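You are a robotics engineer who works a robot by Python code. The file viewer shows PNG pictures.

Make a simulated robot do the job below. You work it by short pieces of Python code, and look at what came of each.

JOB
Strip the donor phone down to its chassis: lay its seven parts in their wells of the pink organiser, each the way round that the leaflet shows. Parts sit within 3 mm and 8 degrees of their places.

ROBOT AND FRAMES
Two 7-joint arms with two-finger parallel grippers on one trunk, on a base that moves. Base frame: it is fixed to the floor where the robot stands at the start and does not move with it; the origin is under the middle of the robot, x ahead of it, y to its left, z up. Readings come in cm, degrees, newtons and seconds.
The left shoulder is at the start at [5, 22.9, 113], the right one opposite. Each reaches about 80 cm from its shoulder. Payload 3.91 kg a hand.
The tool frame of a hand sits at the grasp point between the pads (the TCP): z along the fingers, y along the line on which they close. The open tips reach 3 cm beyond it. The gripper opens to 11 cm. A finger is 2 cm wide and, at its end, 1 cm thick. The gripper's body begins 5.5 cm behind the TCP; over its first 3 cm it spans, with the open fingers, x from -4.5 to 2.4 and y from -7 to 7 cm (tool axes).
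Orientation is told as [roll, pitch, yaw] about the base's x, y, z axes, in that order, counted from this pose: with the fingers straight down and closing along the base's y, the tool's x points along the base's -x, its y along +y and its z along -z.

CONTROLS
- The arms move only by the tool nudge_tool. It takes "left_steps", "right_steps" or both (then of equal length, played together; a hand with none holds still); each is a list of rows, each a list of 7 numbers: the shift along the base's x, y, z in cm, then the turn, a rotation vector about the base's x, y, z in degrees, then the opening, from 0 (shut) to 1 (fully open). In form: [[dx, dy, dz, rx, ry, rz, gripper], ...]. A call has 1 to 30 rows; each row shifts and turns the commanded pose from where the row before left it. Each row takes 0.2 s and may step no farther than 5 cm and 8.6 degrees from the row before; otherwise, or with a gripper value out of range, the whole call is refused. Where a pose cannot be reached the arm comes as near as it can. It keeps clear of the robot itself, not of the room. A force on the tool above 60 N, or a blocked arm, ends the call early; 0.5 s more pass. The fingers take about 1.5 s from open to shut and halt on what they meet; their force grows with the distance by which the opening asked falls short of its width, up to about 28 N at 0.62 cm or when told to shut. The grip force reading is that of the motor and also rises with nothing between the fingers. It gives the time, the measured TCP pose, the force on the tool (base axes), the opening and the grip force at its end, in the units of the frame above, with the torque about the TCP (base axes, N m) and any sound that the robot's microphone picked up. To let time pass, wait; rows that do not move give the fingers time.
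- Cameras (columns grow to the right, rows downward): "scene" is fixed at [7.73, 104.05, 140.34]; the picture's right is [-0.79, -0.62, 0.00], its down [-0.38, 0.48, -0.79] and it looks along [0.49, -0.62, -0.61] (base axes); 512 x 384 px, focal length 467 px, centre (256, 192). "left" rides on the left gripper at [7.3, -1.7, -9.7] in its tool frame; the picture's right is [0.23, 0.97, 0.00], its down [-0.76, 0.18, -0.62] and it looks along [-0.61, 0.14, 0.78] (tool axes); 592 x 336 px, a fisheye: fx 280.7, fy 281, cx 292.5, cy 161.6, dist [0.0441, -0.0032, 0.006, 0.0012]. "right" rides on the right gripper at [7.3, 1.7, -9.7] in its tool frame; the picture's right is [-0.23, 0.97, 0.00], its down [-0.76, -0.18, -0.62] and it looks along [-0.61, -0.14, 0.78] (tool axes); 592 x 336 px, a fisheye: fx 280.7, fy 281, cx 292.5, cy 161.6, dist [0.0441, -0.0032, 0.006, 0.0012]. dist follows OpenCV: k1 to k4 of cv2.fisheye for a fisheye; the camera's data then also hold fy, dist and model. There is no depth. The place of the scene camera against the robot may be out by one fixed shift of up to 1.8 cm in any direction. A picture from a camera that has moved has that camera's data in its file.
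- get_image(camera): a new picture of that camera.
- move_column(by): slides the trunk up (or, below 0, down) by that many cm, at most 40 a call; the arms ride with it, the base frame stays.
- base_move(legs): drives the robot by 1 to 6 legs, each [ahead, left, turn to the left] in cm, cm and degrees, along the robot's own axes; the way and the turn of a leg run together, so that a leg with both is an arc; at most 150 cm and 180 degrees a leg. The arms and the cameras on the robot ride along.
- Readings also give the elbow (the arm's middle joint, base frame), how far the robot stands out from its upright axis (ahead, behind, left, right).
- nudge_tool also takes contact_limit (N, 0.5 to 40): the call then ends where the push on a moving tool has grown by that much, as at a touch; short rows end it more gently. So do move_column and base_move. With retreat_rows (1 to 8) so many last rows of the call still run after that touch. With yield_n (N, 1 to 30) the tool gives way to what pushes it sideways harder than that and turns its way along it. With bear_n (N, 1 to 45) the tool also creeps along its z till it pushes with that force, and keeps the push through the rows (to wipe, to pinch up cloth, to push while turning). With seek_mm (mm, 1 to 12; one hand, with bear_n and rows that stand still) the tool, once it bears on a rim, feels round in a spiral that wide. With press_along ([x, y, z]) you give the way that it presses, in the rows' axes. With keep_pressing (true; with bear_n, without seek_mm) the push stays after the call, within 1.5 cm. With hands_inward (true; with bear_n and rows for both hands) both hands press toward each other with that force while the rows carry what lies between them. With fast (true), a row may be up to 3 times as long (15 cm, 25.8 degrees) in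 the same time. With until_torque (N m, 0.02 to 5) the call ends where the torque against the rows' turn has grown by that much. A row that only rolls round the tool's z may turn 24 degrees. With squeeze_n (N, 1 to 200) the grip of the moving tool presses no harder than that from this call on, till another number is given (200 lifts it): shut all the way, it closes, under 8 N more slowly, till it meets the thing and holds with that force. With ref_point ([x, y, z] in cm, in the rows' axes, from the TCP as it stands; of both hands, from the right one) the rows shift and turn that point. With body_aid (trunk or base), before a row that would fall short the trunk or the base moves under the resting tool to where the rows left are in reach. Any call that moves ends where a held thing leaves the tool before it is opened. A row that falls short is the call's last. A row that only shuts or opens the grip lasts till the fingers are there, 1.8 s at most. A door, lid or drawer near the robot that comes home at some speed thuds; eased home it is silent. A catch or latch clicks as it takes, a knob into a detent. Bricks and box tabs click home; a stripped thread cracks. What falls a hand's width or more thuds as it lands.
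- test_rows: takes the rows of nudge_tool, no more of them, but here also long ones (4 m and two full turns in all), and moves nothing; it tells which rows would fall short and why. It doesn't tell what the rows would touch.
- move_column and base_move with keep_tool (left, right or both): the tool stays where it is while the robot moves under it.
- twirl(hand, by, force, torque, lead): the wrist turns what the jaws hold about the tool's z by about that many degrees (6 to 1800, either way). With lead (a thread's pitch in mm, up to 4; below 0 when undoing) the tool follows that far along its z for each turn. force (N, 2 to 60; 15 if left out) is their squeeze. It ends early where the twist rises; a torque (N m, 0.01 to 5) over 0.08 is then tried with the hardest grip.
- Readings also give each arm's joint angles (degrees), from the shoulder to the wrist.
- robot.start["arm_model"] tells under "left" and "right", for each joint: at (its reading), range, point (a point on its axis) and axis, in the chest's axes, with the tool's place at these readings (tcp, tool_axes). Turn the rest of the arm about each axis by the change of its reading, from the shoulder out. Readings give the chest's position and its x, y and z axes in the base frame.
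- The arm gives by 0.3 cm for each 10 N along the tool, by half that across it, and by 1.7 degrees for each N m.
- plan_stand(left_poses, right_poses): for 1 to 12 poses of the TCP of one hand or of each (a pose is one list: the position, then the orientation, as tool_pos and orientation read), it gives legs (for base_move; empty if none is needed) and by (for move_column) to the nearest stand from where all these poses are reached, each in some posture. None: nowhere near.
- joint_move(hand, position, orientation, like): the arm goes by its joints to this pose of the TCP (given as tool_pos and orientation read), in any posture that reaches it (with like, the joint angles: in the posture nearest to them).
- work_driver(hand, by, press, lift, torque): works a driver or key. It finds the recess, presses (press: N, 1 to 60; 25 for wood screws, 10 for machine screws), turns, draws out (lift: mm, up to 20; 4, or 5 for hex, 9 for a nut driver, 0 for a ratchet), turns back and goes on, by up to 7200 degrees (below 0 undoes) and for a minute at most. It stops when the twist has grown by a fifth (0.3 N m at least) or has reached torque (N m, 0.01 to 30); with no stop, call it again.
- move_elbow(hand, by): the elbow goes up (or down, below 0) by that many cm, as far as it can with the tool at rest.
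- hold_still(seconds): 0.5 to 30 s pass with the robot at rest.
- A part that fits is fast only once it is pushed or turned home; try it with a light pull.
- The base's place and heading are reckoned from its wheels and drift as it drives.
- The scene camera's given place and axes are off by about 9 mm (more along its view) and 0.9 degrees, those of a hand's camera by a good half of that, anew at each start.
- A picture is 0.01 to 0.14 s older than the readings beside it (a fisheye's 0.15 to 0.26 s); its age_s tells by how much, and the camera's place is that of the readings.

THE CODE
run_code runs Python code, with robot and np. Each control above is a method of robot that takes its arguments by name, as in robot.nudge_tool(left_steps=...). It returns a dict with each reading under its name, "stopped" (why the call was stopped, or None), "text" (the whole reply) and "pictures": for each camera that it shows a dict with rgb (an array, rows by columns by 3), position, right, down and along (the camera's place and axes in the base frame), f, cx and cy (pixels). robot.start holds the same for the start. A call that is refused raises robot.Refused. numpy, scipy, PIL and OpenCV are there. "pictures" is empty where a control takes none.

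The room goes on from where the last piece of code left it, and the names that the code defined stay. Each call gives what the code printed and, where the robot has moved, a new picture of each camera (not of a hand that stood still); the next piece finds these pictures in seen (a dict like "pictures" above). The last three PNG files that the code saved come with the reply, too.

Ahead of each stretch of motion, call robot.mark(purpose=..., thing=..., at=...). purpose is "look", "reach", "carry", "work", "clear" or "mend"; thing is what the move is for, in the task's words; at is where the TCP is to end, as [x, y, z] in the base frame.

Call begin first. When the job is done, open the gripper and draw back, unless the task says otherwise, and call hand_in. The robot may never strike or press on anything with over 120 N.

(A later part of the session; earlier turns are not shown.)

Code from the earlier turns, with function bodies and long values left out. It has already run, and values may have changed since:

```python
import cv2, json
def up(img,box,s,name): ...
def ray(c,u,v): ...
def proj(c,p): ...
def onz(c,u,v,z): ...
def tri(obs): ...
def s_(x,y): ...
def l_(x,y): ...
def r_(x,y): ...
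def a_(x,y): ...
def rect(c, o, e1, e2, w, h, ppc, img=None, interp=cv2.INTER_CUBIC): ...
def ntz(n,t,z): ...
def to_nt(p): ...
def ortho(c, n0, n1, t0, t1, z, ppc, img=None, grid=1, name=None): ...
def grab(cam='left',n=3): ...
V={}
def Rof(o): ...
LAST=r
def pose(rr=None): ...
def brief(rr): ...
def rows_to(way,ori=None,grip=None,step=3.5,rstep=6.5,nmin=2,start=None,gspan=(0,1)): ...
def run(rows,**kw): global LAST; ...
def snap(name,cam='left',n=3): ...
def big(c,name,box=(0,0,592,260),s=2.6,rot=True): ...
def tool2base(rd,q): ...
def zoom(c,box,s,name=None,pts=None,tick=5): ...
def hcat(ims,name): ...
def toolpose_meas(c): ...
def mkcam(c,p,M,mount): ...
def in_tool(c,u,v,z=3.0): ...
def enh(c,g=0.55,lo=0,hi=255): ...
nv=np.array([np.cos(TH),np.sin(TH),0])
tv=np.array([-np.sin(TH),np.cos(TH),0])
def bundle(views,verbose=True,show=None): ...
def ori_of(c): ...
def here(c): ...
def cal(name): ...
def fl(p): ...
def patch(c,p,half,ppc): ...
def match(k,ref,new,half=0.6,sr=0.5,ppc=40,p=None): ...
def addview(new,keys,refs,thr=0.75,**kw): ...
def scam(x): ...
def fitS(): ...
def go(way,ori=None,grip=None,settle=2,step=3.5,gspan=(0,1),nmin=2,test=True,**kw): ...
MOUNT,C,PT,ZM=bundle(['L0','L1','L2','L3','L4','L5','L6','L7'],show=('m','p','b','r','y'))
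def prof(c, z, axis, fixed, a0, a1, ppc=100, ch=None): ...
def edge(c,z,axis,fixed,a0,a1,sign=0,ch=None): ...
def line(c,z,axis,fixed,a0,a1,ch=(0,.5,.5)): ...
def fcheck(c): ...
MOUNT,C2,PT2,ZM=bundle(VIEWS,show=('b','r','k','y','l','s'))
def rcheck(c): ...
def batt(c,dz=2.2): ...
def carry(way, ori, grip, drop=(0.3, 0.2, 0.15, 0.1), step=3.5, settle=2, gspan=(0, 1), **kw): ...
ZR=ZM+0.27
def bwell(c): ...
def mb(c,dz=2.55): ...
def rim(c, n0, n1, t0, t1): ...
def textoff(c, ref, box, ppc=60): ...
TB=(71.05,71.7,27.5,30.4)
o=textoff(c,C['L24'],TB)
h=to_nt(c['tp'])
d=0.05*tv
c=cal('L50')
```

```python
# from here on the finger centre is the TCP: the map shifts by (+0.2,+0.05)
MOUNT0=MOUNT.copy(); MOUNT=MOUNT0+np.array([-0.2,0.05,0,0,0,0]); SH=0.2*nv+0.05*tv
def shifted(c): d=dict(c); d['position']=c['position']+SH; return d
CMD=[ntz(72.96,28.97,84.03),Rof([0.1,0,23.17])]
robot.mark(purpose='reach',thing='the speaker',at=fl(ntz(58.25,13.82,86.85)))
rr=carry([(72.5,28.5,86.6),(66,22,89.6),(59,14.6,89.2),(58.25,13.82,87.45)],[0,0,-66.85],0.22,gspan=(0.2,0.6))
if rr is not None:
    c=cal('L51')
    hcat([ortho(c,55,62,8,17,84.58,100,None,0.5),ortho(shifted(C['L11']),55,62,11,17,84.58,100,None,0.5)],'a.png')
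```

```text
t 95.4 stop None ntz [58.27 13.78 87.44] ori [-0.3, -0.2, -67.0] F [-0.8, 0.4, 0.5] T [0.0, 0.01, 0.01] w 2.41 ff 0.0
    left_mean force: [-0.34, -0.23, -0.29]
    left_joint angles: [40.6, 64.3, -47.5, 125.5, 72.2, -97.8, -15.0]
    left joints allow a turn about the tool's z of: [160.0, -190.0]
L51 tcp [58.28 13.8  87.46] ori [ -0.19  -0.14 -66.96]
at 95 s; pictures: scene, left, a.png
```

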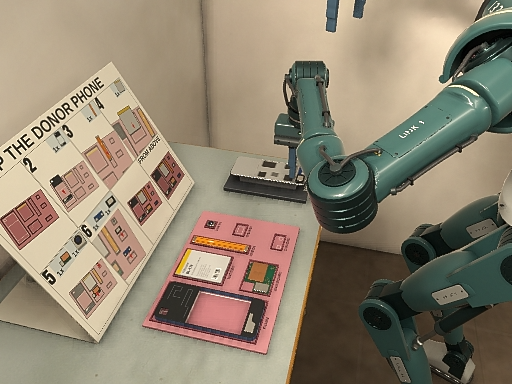

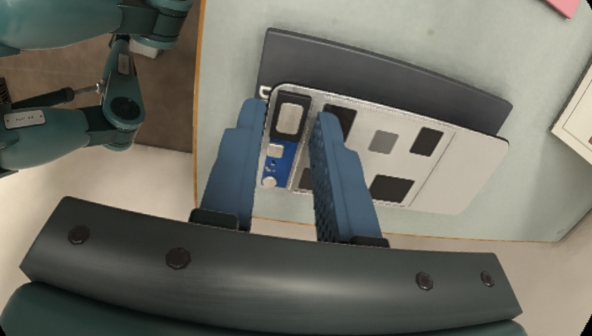

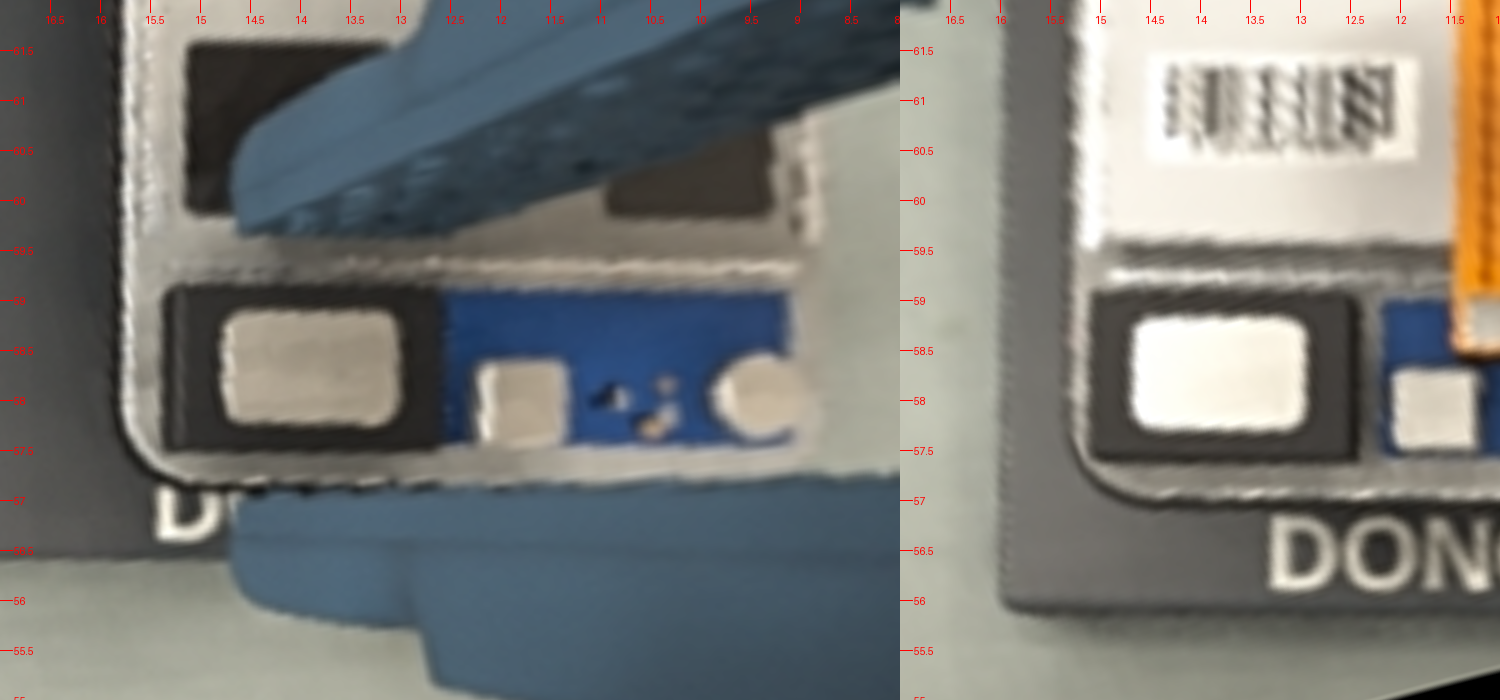

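```python
d=0.04*nv+0.03*tv; g=0.22
rr=run([[d[0],d[1],-0.25,0,0,0,g],[0,0,-0.2,0,0,0,g],[0,0,-0.12,0,0,0,g],[0,0,0,0,0,0,g]],contact_limit=2.5)
run([[0]*7,[0]*7,[0]*7],squeeze_n=22)
c=cal('L52')
robot.mark(purpose='carry',thing='the speaker',at=fl(ntz(58.3,13.85,88.5)))
if 1.4<LAST['left_grip_width']<1.8:
    run([[0,0,0.1,0,0,0,0],[0,0,0.12,0,0,0,0],[0,0,0.15,0,0,0,0],[0,0,0.3,0,0,0,0],[0,0,0.5,0,0,0,0],[0,0,0.4,0,0,0,0],[0]*7,[0]*7],contact_limit=15)
c=cal('L53')
hcat([ortho(C['L52'],56,61,11,16.5,C['L52']['tp'][2]-2.3,130,None,0.5),ortho(c,56,61,11,16.5,c['tp'][2]-2.3,130,None,0.5)],'a.png')
```

```text
t 96.4 stop None ntz [58.35 13.75 86.89] ori [-0.3, -0.2, -66.9] F [0.3, -0.2, -0.8] T [0.0, -0.01, -0.01] w 2.41 ff 0.1
    left_joint angles: [39.9, 64.1, -48.0, 125.1, 71.3, -97.1, -15.2]
    left joints allow a turn about the tool's z of: [160.0, -190.0]
t 97.6 stop None ntz [58.23 13.75 86.83] ori [-0.2, -0.1, -66.9] F [0.3, 0.0, 0.6] T [0.04, 0.01, -0.02] w 1.6 ff 20.3
    left_mean force: [0.1, 0.04, 0.22]
    left_joint angles: [39.9, 64.1, -48.0, 125.3, 71.2, -97.1, -14.9]
    left joints allow a turn about the tool's z of: [160.0, -190.0]
    heard: pop
L52 tcp [58.21 13.75 86.78] ori [ -0.17  -0.11 -66.86]
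t 99.4 stop None ntz [58.2  13.77 88.4 ] ori [-0.2, -0.2, -66.9] F [0.3, -0.8, -0.4] T [0.03, 0.0, -0.01] w 1.6 ff 19.9
    left_mean force: [-0.09, -0.22, -0.38]
    left_joint angles: [41.6, 64.3, -46.8, 126.1, 73.4, -99.2, -14.4]
    left joints allow a turn about the tool's z of: [160.0, -190.0]
L53 tcp [58.19 13.75 88.45] ori [ -0.13  -0.18 -66.9 ]
at 99 s; pictures: scene, left, a.png
```

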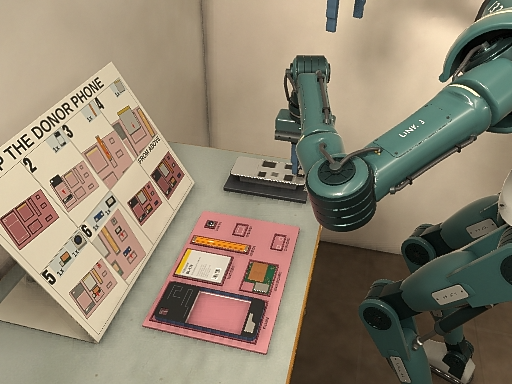

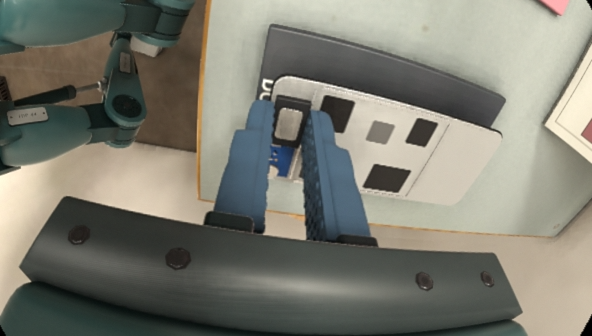

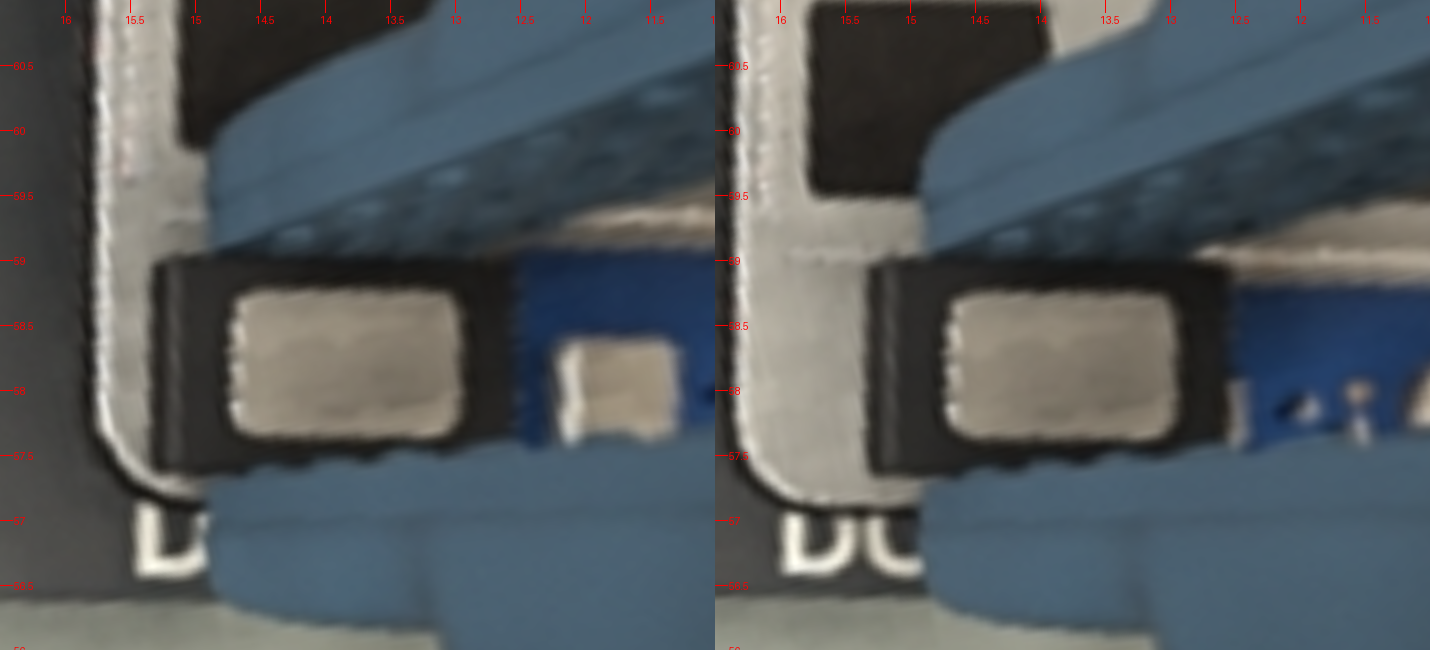

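```python
CMD=[ntz(58.25,13.81,88.44),Rof([-0.1,-0.1,-66.87])]
robot.mark(purpose='carry',thing='the speaker',at=fl(ntz(67.12,28.86,84.0)))
carry([(60.3,17.5,88.7),(66,26.8,87.2),(67.12,28.86,84.35)],[0,0,-66.85],0.0,step=3)
c=cal('L54')
hcat([ortho(c,63.5,70,26,32,ZM,110,None,0.5),ortho(shifted(C['L33']),63.5,70,26,32,ZM,110,None,0.5)],'a.png')
ortho(c,55,77,22,37,ZM,55,None,1,'b.png')
```

```text
t 102.3 stop None ntz [67.15 28.94 84.24] ori [0.2, -0.1, -66.9] F [-0.5, 0.1, 0.0] T [0.01, 0.03, -0.01] w 1.6 ff 20.8
    left_mean force: [0.33, -0.11, -0.24]
    left_joint angles: [31.5, 81.9, -44.5, 104.3, 79.8, -79.2, -46.9]
    left joints allow a turn about the tool's z of: [120.0, -220.0]
L54 tcp [67.14 28.86 84.23] ori [  0.24  -0.07 -66.87]
at 102 s; pictures: scene, left, a.png, b.png
```

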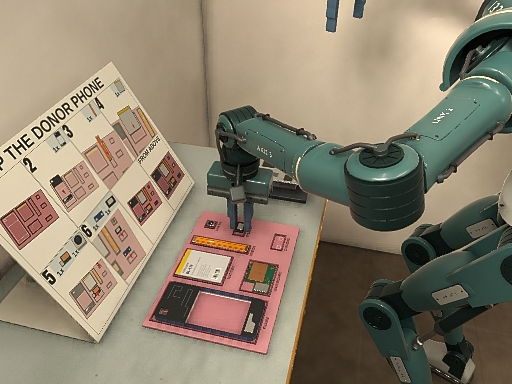

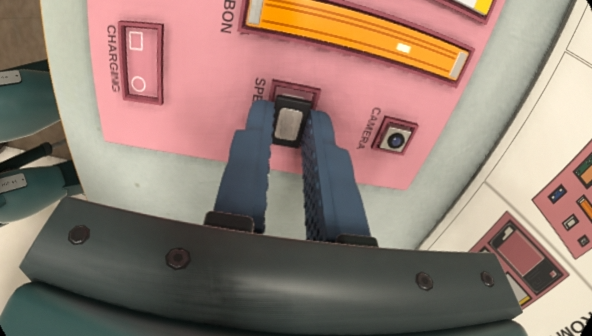

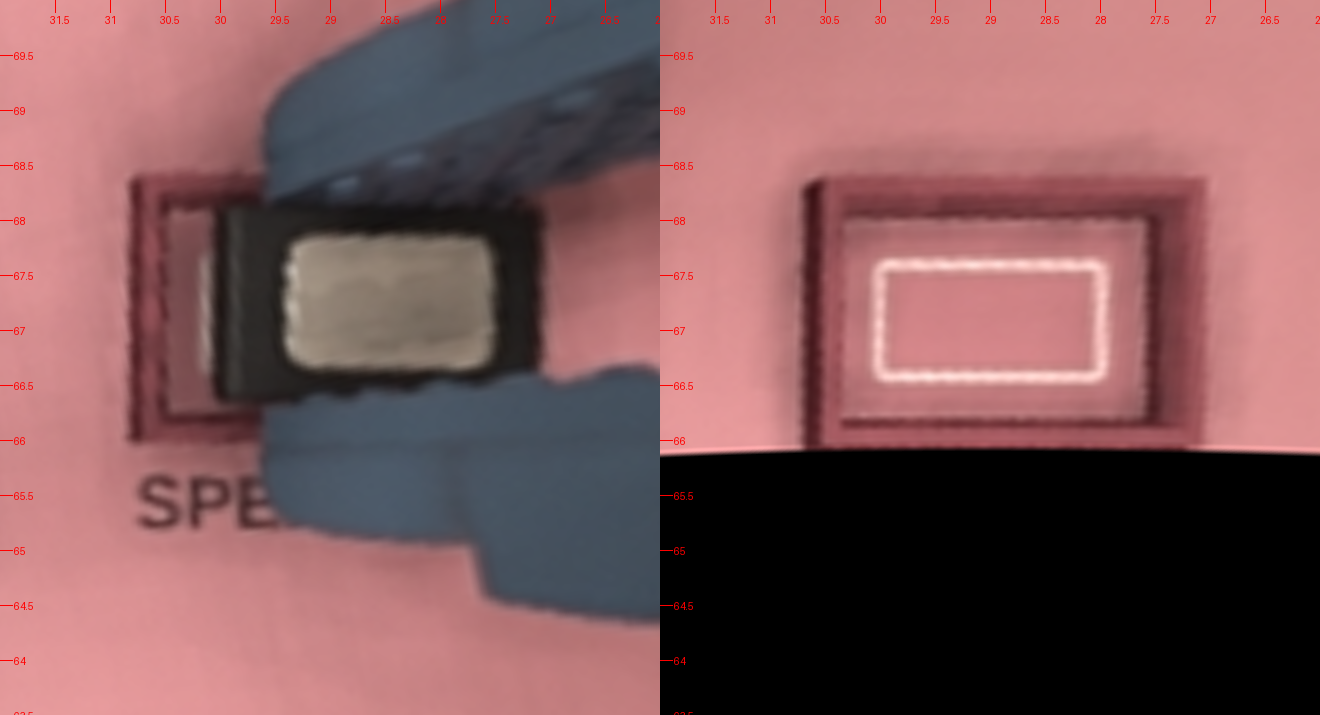

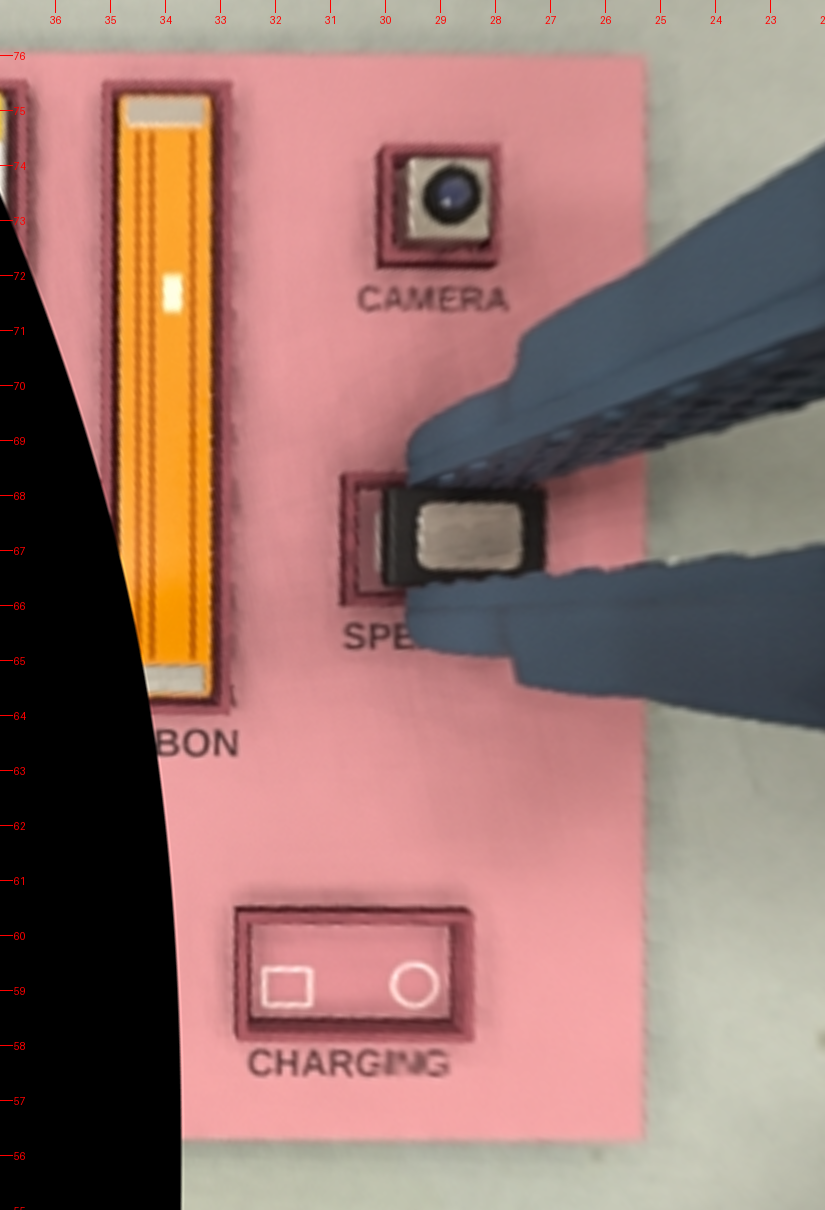

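```python
def spk(c):
    z=c['tp'][2]-2.3; n0,t0,_=to_nt(c['tp'])
    g=[edge(c,z,'t',(n0-.2,n0+.3),t0+.7,t0+1.2,-1),edge(c,z,'t',(n0-.2,n0+.3),t0-1.05,t0-.5,1),edge(c,z,'n',(t0-.3,t0+.5),n0-.75,n0-.35,1),edge(c,z,'n',(t0-.3,t0+.5),n0+.35,n0+.8,-1)]
    Lo=edge(c,ZM,'t',(66.4,67.9),30.6,31.1,1); nn=edge(c,ZR,'n',(30.35,30.7),65.7,66.15,-1); ff=edge(c,ZR,'n',(30.35,30.7),68.15,68.6,1)
    print('grille',g,'rim',Lo,nn,ff,'needs n %.2f t %.2f'%((nn+ff)/2-(g[2]+g[3])/2,Lo-1.69-(g[0]+g[1])/2))
spk(C['L54'])
d=0.14*tv+0.01*nv
rr=run([[d[0],d[1],-0.1,0,0,0,0],[0,0,-0.1,0,0,0,0],[0,0,-0.08,0,0,0,0],[0]*7,[0]*7],contact_limit=2.5)
c=cal('L55'); spk(c)
ortho(c,64.5,70,26,32,ZR,150,None,0.5,'a.png')
```

```text
grille [29.83, 28.07, 66.59, 67.72] rim 30.83 65.97 68.37 needs n 0.02 t 0.19
t 103.5 stop None ntz [67.1  28.94 83.99] ori [0.2, -0.1, -66.9] F [-0.3, -0.9, -0.7] T [-0.02, 0.0, -0.04] w 1.6 ff 21.0
    left_mean force: [0.08, 0.36, 0.39]
    left_joint angles: [31.1, 82.1, -44.7, 104.4, 79.8, -78.6, -46.9]
    left joints allow a turn about the tool's z of: [120.0, -220.0]
L55 tcp [67.08 28.98 83.98] ori [ 2.100e-01 -6.000e-02 -6.689e+01]
grille [29.95, 28.19, 66.53, 67.66] rim 30.84 65.99 68.41 needs n 0.10 t 0.08
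at 104 s; pictures: scene, a.png
```

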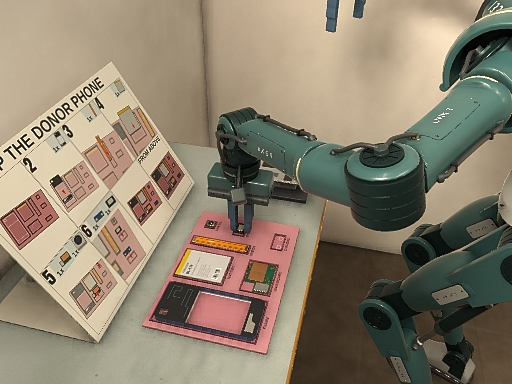

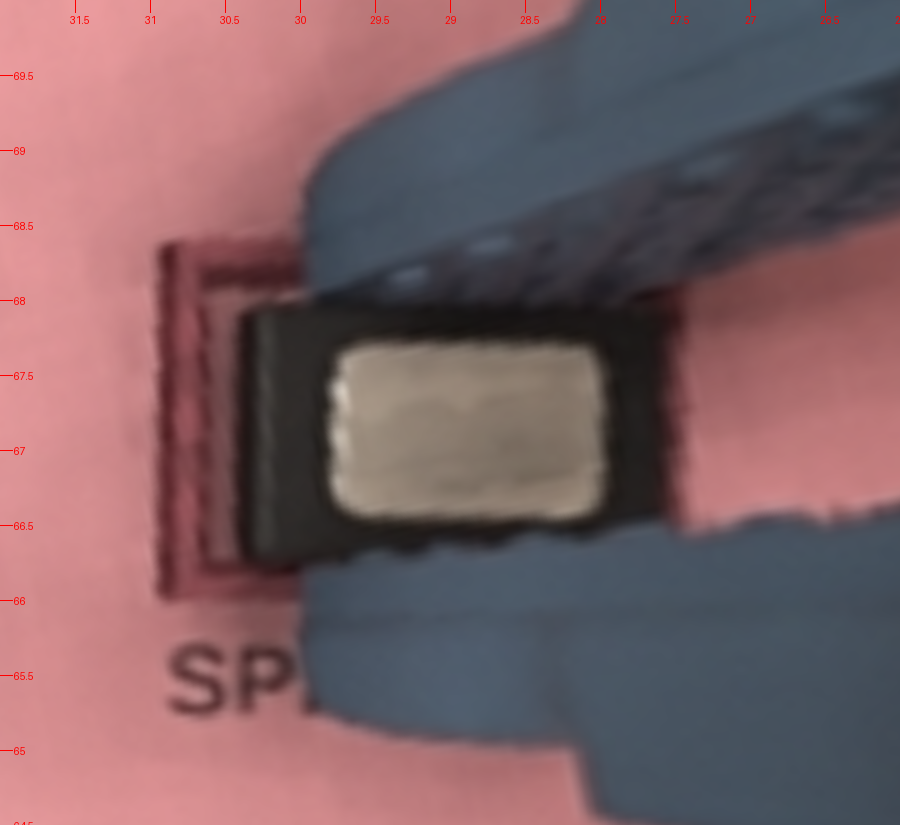

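```python
d=0.05*tv+0.08*nv
rr=run([[d[0],d[1],0.02,0,0,0,0],[0]*7,[0]*7])
c=cal('L56'); spk(c)
ortho(c,64.5,70,26,32,ZR,150,None,0.5,'a.png')
```

```text
t 104.2 stop None ntz [67.14 29.05 84.05] ori [0.2, -0.1, -66.9] F [-0.1, 0.6, -0.6] T [-0.02, 0.02, 0.01] w 1.6 ff 20.5
    left_mean force: [-0.02, -0.37, 0.14]
    left_joint angles: [31.2, 81.9, -44.7, 104.1, 79.8, -78.7, -47.1]
    left joints allow a turn about the tool's z of: [120.0, -220.0]
L56 tcp [67.14 29.02 84.04] ori [  0.24  -0.17 -66.88]
grille [29.99, 28.22, 66.59, 67.72] rim 30.81 65.97 68.41 needs n 0.03 t 0.02
at 104 s; pictures: scene, a.png
```

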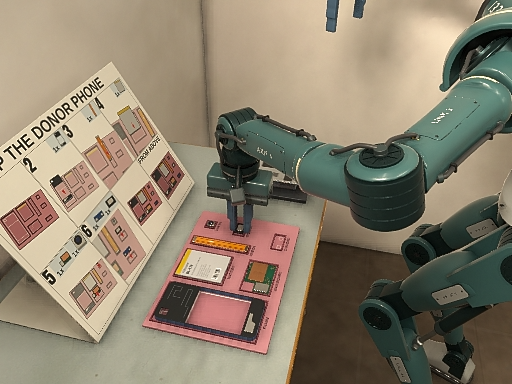

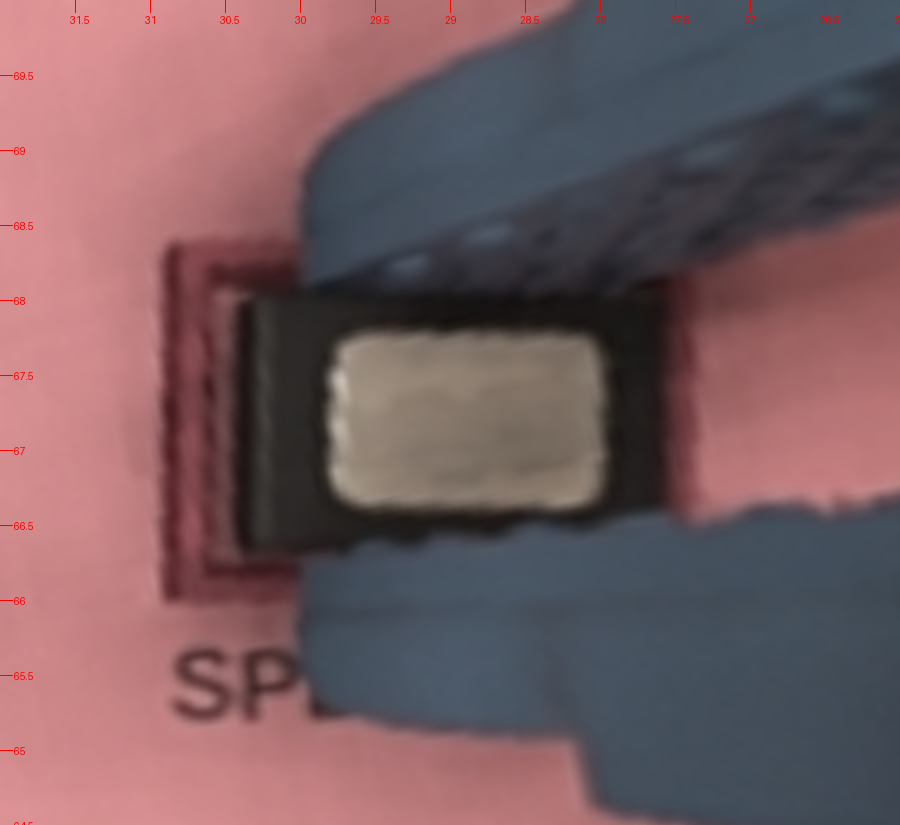

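```python
robot.mark(purpose='clear',thing='the speaker',at=fl(ntz(67.15,29.03,84.05)))
rr=run([[0,0,0,0,0,0,0.22],[0,0,0,0,0,0,0.22]])
c=cal('L57'); spk(c)
ortho(c,64.5,70,26,32,ZR,150,None,0.5,'a.png')
```

```text
t 105.0 stop None ntz [67.14 29.03 84.06] ori [0.2, -0.1, -66.9] F [-0.2, 0.5, -0.9] T [-0.03, 0.03, -0.02] w 2.39 ff 0.1
    left_mean force: [0.35, 0.04, -0.14]
    left_joint angles: [31.2, 81.9, -44.7, 104.1, 79.8, -78.7, -47.1]
    left joints allow a turn about the tool's z of: [120.0, -220.0]
L57 tcp [67.14 29.01 84.05] ori [  0.24  -0.17 -66.89]
grille [30.09, 28.38, 66.57, 67.67] rim 30.79 66.11 68.2 needs n 0.03 t -0.14
at 105 s; pictures: scene, left, a.png
```

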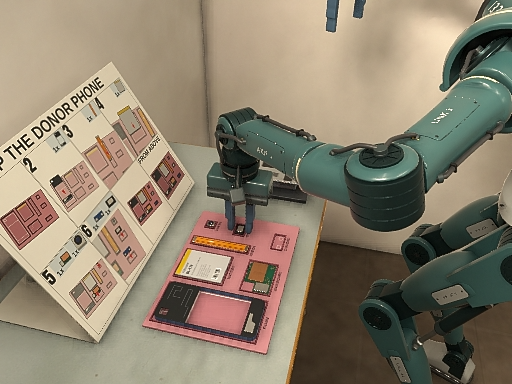

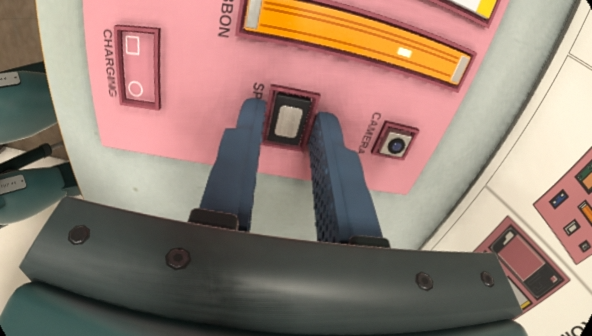

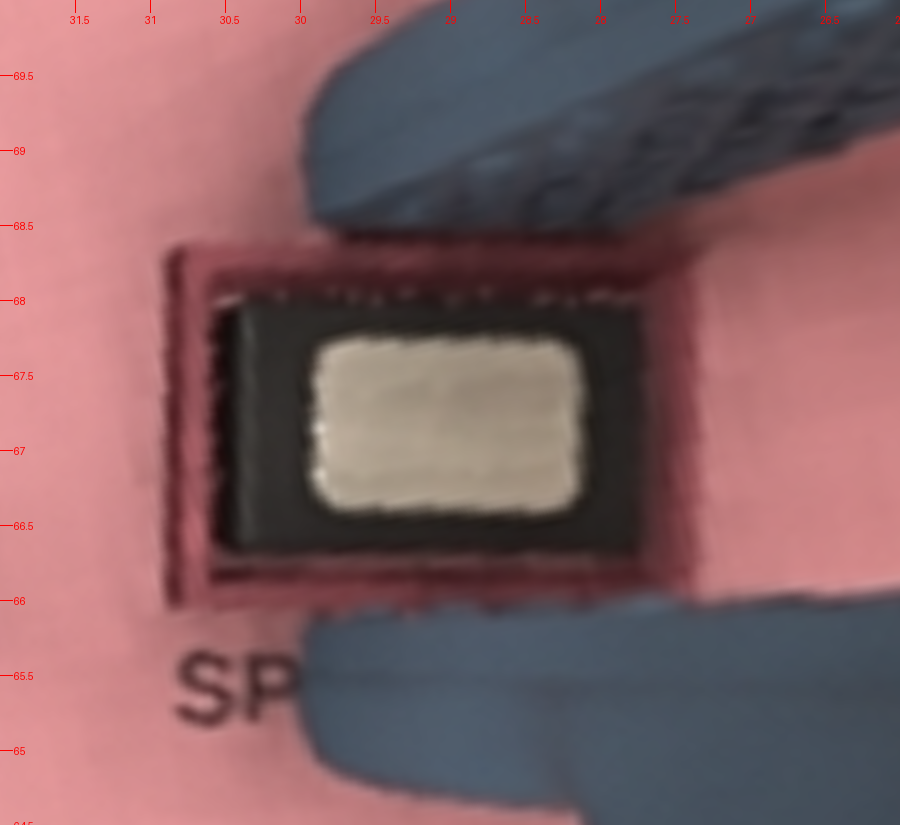

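```python
CMD=[ntz(67.17,29.04,84.06),Rof([0.05,0,-66.86])]
robot.mark(purpose='reach',thing='the charging board',at=fl(ntz(58.12,10.5,86.7)))
rr=carry([(66.8,28.4,86.6),(62.5,20,89.5),(58.5,11.4,89.0),(58.12,10.5,87.25)],[0,0,23.1],0.375,gspan=(0.2,0.6))
if rr is not None:
    c=cal('L58')
    ortho(c,55,62,6,15,84.27,140,None,0.5,'a.png')
```

```text
t 109.9 stop None ntz [58.12 10.59 87.12] ori [0.4, 0.3, 22.8] F [-0.8, 0.9, 0.7] T [-0.01, 0.02, 0.01] w 4.1 ff 0.1
    left_mean force: [0.11, -0.02, 0.7]
    left_joint angles: [44.7, 57.2, -51.3, 123.5, 70.3, -101.3, 78.9]
    left joints allow a turn about the tool's z of: [250.0, -100.0]
L58 tcp [58.12 10.52 87.15] ori [ 0.37  0.29 22.82]
at 110 s; pictures: scene, left, a.png
```

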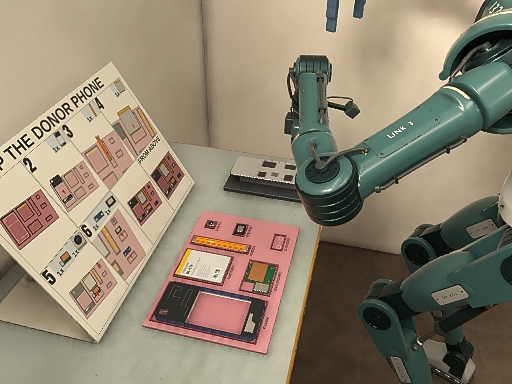

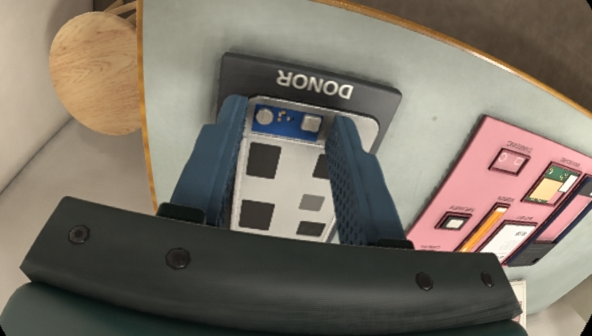

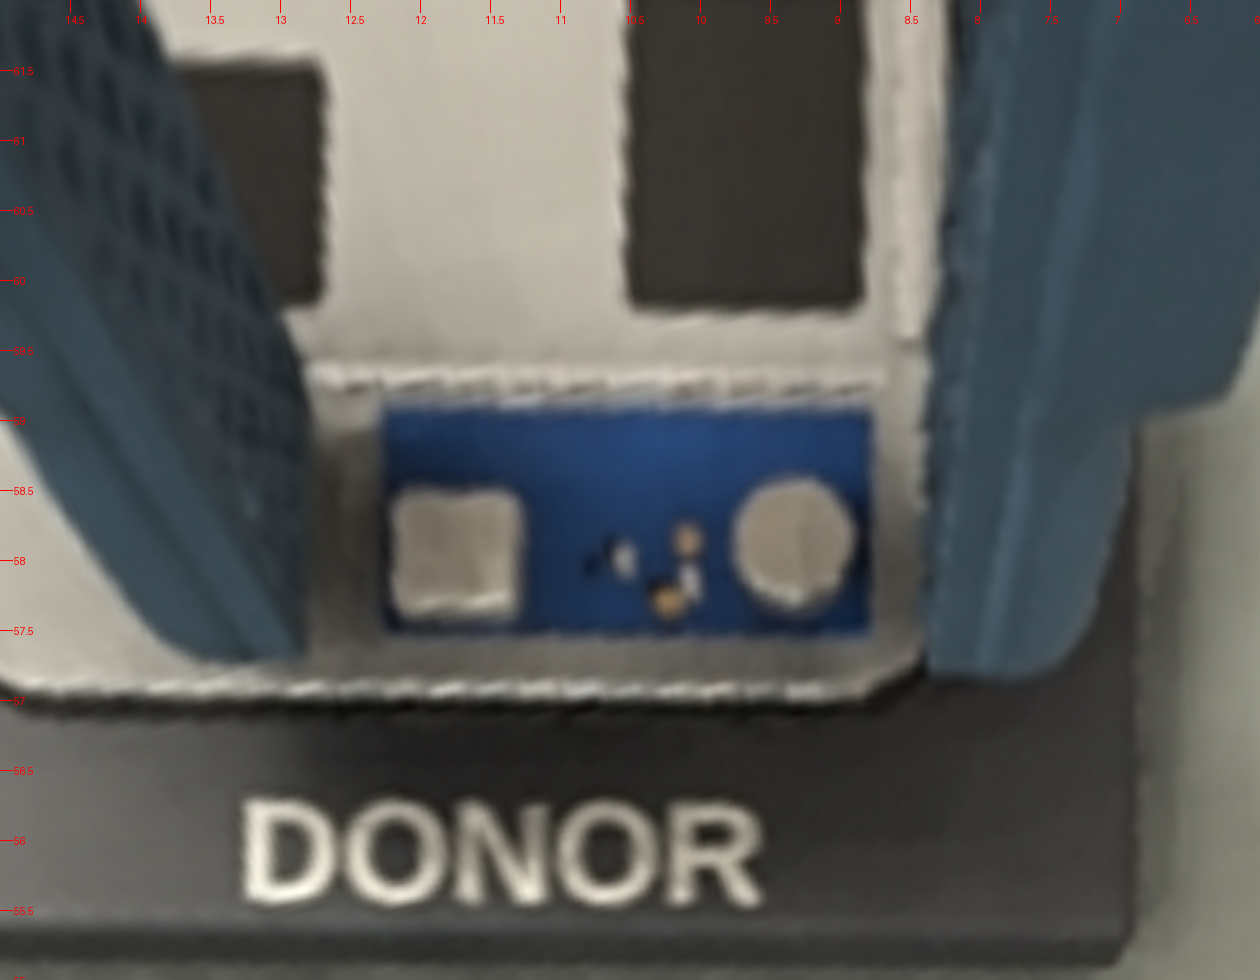

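```python
g=0.375
rr=run([[0,0,-0.2,0,0,0,g],[0,0,-0.15,0,0,0,g],[0,0,-0.1,0,0,0,g]],contact_limit=2.5)
run([[0,0,0,0,0,0,g]]*4,bear_n=2,keep_pressing=True)
c=cal('L59')
ortho(c,55,62,6,15,84.27,140,None,0.5,'a.png')
```

```text
t 110.7 stop None ntz [58.15 10.57 86.82] ori [0.4, 0.3, 22.8] F [0.8, -1.0, 0.3] T [0.0, 0.01, 0.0] w 4.1 ff 0.1
    left_joint angles: [44.4, 57.2, -51.5, 123.4, 69.9, -100.9, 78.8]
    left joints allow a turn about the tool's z of: [250.0, -100.0]
t 111.7 stop None ntz [58.17 10.52 86.67] ori [0.3, 0.2, 22.8] F [-1.4, 0.1, 2.0] T [-0.03, -0.06, -0.01] w 4.1 ff 0.1
    left_mean force: [0.2, 0.28, 0.75]
    left_still pressing with: 2
    left_joint angles: [44.1, 57.2, -51.6, 123.4, 69.6, -100.6, 78.7]
    left joints allow a turn about the tool's z of: [250.0, -100.0]
L59 tcp [58.12 10.47 86.72] ori [ 0.23  0.21 22.86]
at 112 s; pictures: scene, left, a.png
```

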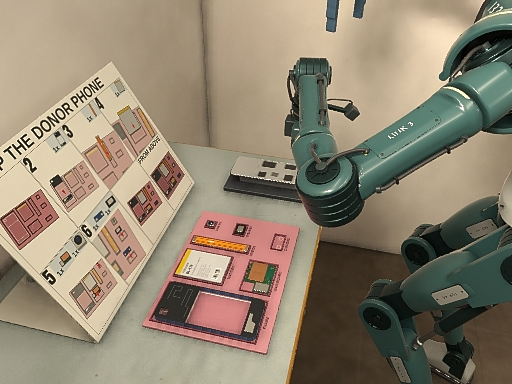

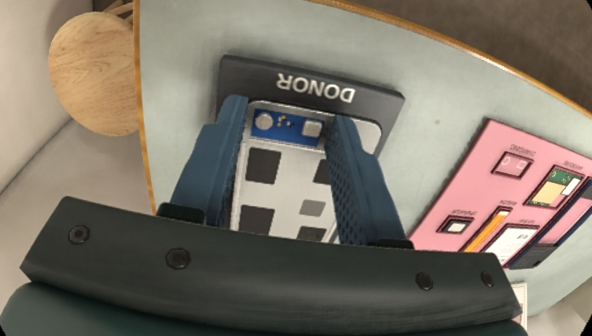

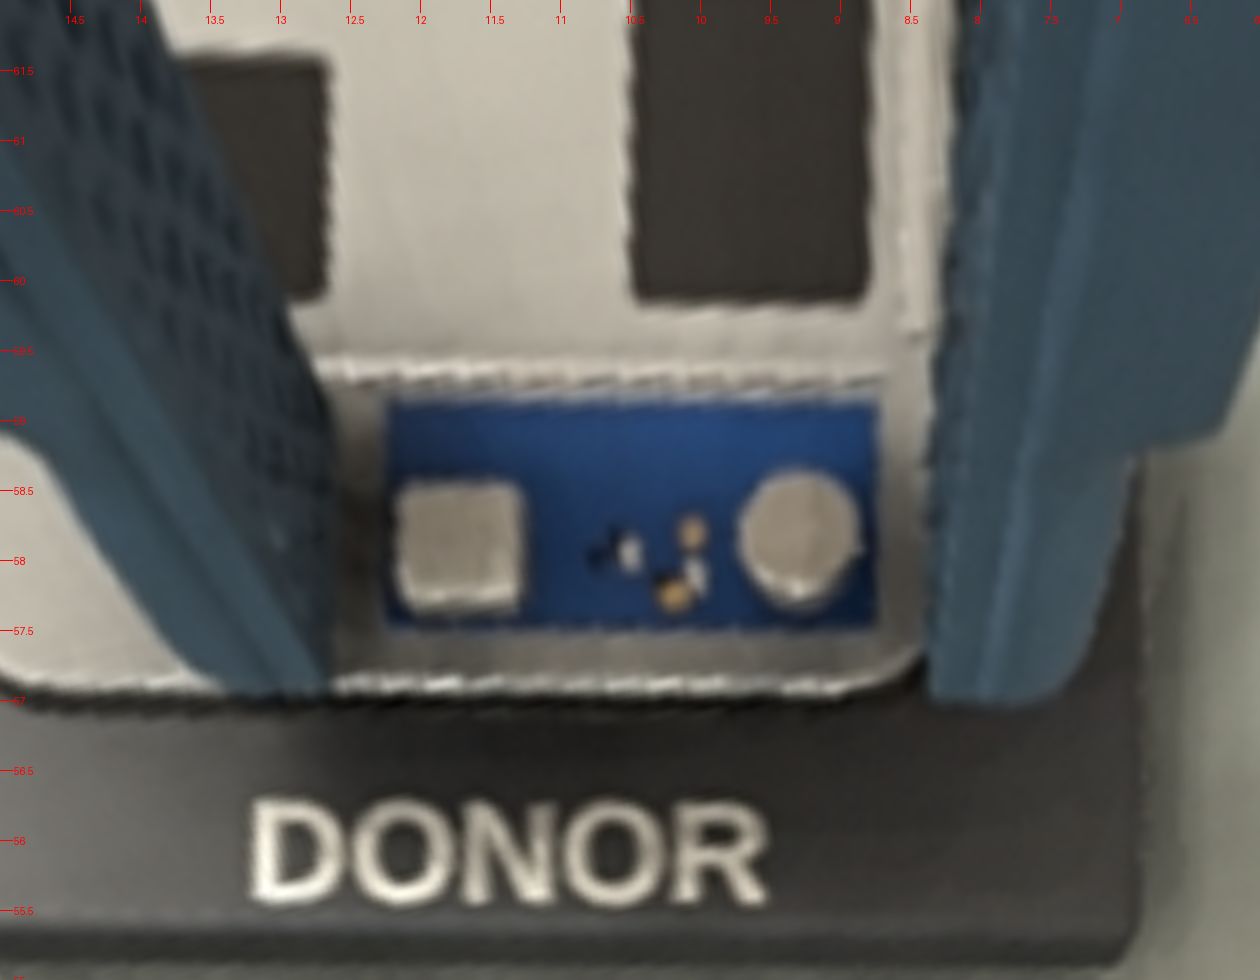

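```python
run([[0]*7,[0]*7,[0]*7],bear_n=2,squeeze_n=24)
c=cal('L60')
robot.mark(purpose='carry',thing='the charging board',at=fl(ntz(58.12,10.5,88.4)))
if 3.25<LAST['left_grip_width']<3.6:
    run([[0,0,0.1,0,0,0,0],[0,0,0.08,0,0,0,0],[0,0,0.08,0,0,0,0],[0,0,0.12,0,0,0,0],[0,0,0.3,0,0,0,0],[0,0,0.5,0,0,0,0],[0,0,0.5,0,0,0,0],[0]*7,[0]*7],contact_limit=15)
c=cal('L61')
hcat([ortho(C['L60'],56,60.5,8,13.3,C['L60']['tp'][2]-2.42,140,None,0.5),ortho(c,56,60.5,8,13.3,c['tp'][2]-2.42,140,None,0.5)],'a.png')
```

```text
t 112.9 stop None ntz [58.16 10.49 86.66] ori [0.0, 0.3, 22.9] F [-0.3, 0.7, -0.6] T [0.0, -0.01, 0.01] w 3.41 ff 21.6
    left_mean force: [-0.26, -0.14, 2.09]
    left_joint angles: [44.0, 57.3, -51.5, 123.5, 69.5, -100.4, 78.7]
    left joints allow a turn about the tool's z of: [250.0, -100.0]
    heard: pop
L60 tcp [58.1  10.49 86.7 ] ori [1.000e-02 2.100e-01 2.292e+01]
t 114.9 stop None ntz [58.21 10.57 88.43] ori [0.0, 0.2, 22.9] F [-1.1, 0.4, -0.1] T [0.03, -0.03, -0.03] w 3.41 ff 21.2
    left_mean force: [-0.26, -0.05, -0.07]
    left_joint angles: [45.8, 57.4, -50.2, 124.2, 71.9, -102.7, 79.3]
    left joints allow a turn about the tool's z of: [250.0, -90.0]
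L61 tcp [58.17 10.46 88.42] ori [ 0.04  0.11 22.88]
at 115 s; pictures: scene, left, a.png
```

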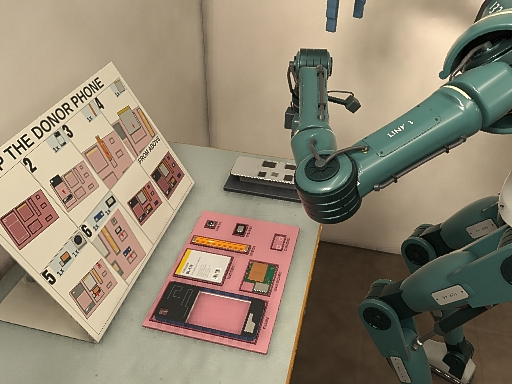

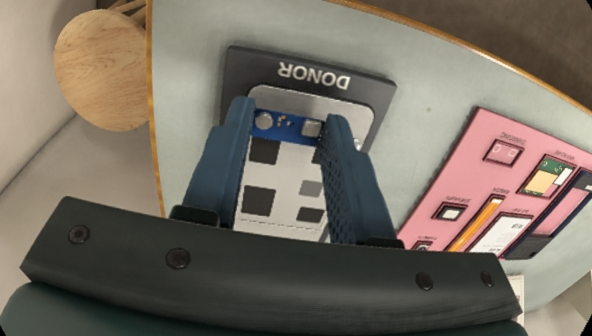

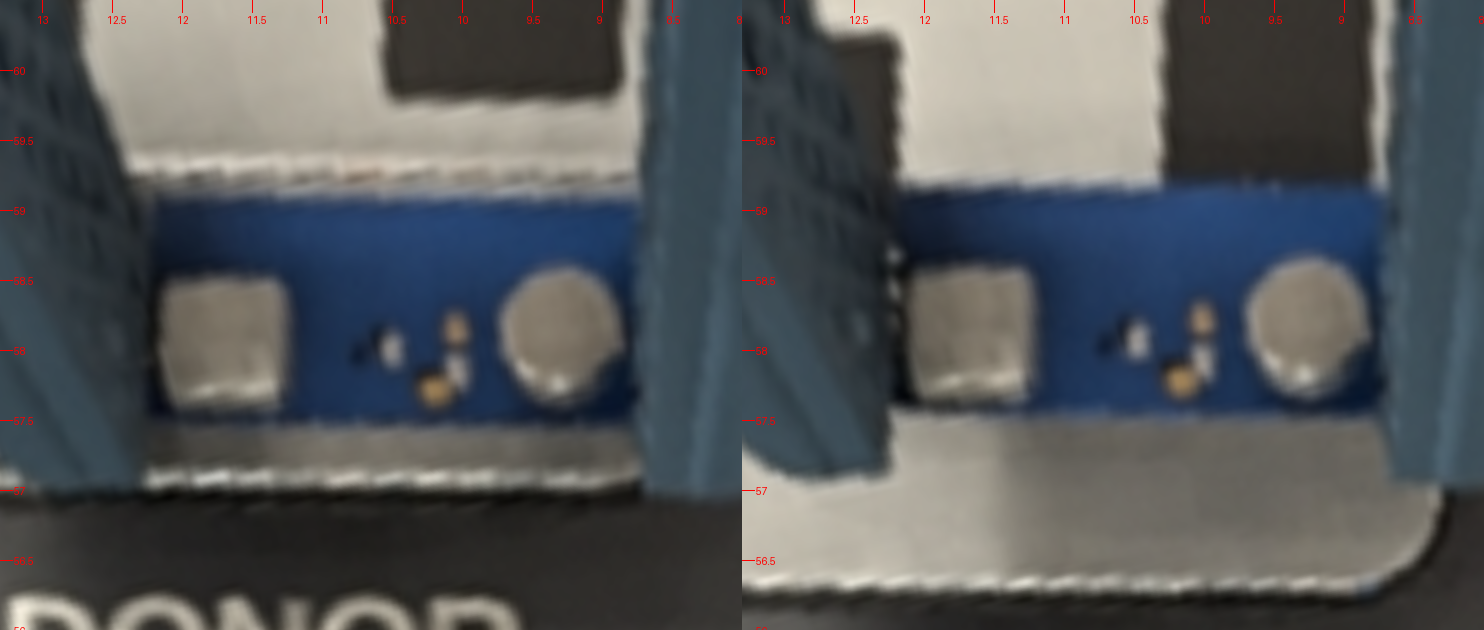

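```python
CMD=[ntz(58.15,10.5,88.42),Rof([0.03,0.1,22.98])]
robot.mark(purpose='carry',thing='the charging board',at=fl(ntz(59.11,30.47,84.0)))
carry([(58.4,17,88.8),(59.0,27.8,87.2),(59.11,30.47,84.33)],[0,0,23.15],0.0,step=3)
c=cal('L62')
def chg(c):
    z=c['tp'][2]-2.42; n0,t0,_=to_nt(c['tp']); ch=(-1,0,1)
    nn=edge(c,z,'n',(t0-.6,t0+.6),n0-.8,n0-.45,1,ch=ch); ff=edge(c,z,'n',(t0-.6,t0+.6),n0+.8,n0+1.2,-1,ch=ch)
    N=[edge(c,ZM,'n',(a,a+1),57.9,58.3,-1) for a in (29.0,31.0)]
    print('board rel',round(nn-n0,2),round(ff-n0,2),'hand',round(n0,2),round(t0,2),'rim near',N,'text',textoff(c,shifted(C['L41']),(57.25,57.85,28.6,32.4)))
chg(c)
hcat([ortho(c,56.5,62,27.5,33.5,ZM,115,None,0.5),ortho(shifted(C['L41']),56.5,62,27.5,33.5,ZM,115,None,0.5)],'a.png')
```

```text
t 118.2 stop None ntz [59.04 30.57 84.18] ori [0.0, 0.2, 22.9] F [-0.7, -0.7, -0.8] T [-0.02, 0.01, 0.0] w 3.41 ff 21.9
    left_mean force: [0.58, -0.18, -0.08]
    left_joint angles: [27.2, 98.9, -53.1, 121.3, 83.4, -64.2, 49.4]
    left joints allow a turn about the tool's z of: [220.0, -120.0]
L62 tcp [59.03 30.56 84.23] ori [1.000e-02 1.500e-01 2.293e+01]
board rel -0.66 1.02 hand 59.03 30.56 rim near [58.21, 58.21] text (0.13, 0.05, 0.87)
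at 118 s; pictures: scene, left, a.png
```

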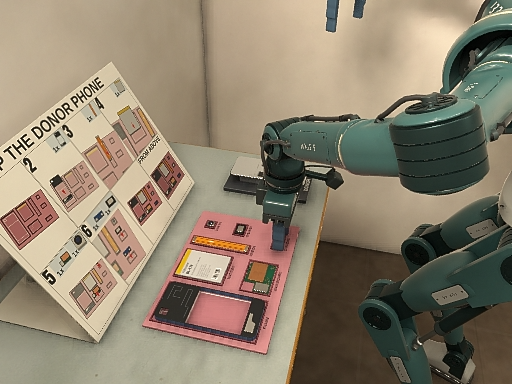

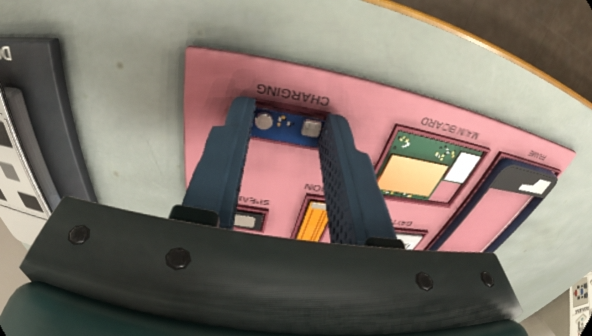

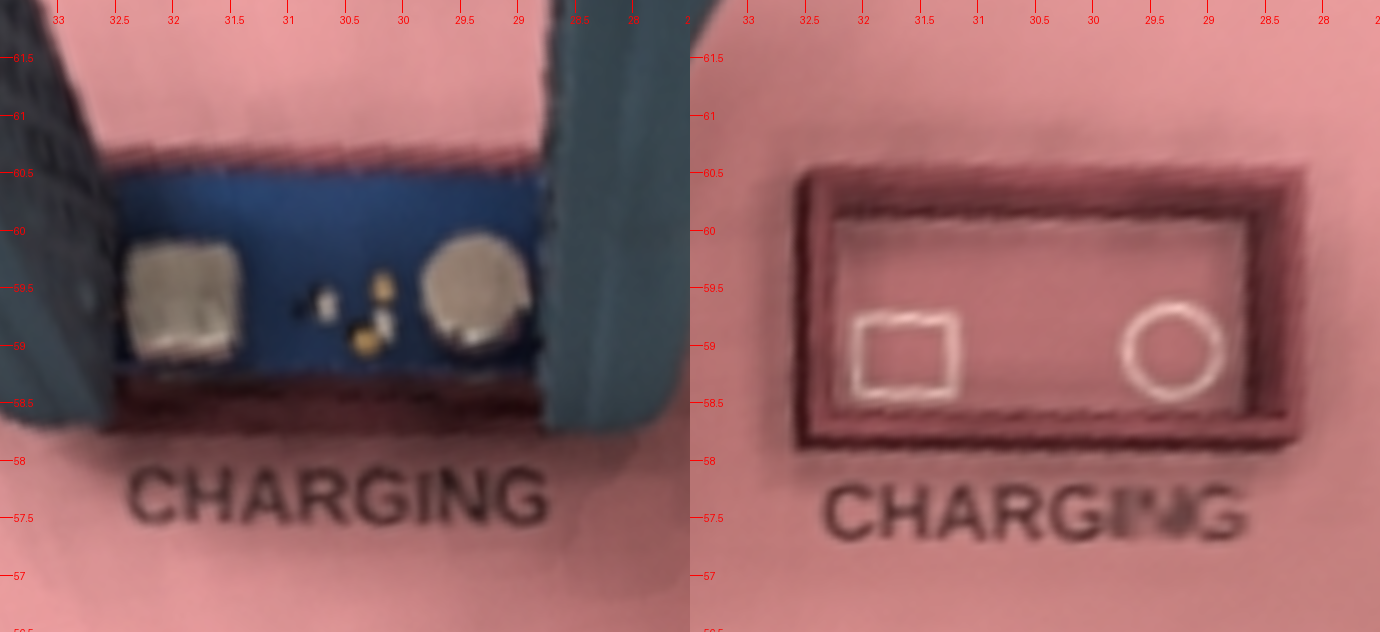

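```python
d=0.07*nv-0.01*tv
rr=run([[d[0],d[1],-0.1,0,0,0.1,0],[0,0,-0.09,0,0,0,0],[0,0,-0.08,0,0,0,0],[0]*7,[0]*7],contact_limit=2.5)
c=cal('L63'); chg(c)
ortho(c,56.5,62,27.5,33.5,ZR+0.05,150,None,0.5,'a.png')
```

```text
t 119.4 stop None ntz [59.07 30.44 83.96] ori [0.0, 0.2, 22.9] F [0.8, -0.4, 0.0] T [-0.03, 0.03, -0.01] w 3.41 ff 22.0
    left_mean force: [0.19, -0.25, 0.33]
    left_joint angles: [27.0, 98.3, -53.1, 121.0, 83.0, -64.2, 49.6]
    left joints allow a turn about the tool's z of: [220.0, -120.0]
L63 tcp [58.97 30.44 83.95] ori [1.000e-02 1.600e-01 2.289e+01]
board rel -0.68 1.02 hand 58.97 30.44 rim near [58.1, 58.11] text (0.03, 0.05, 0.87)
at 119 s; pictures: scene, a.png
```

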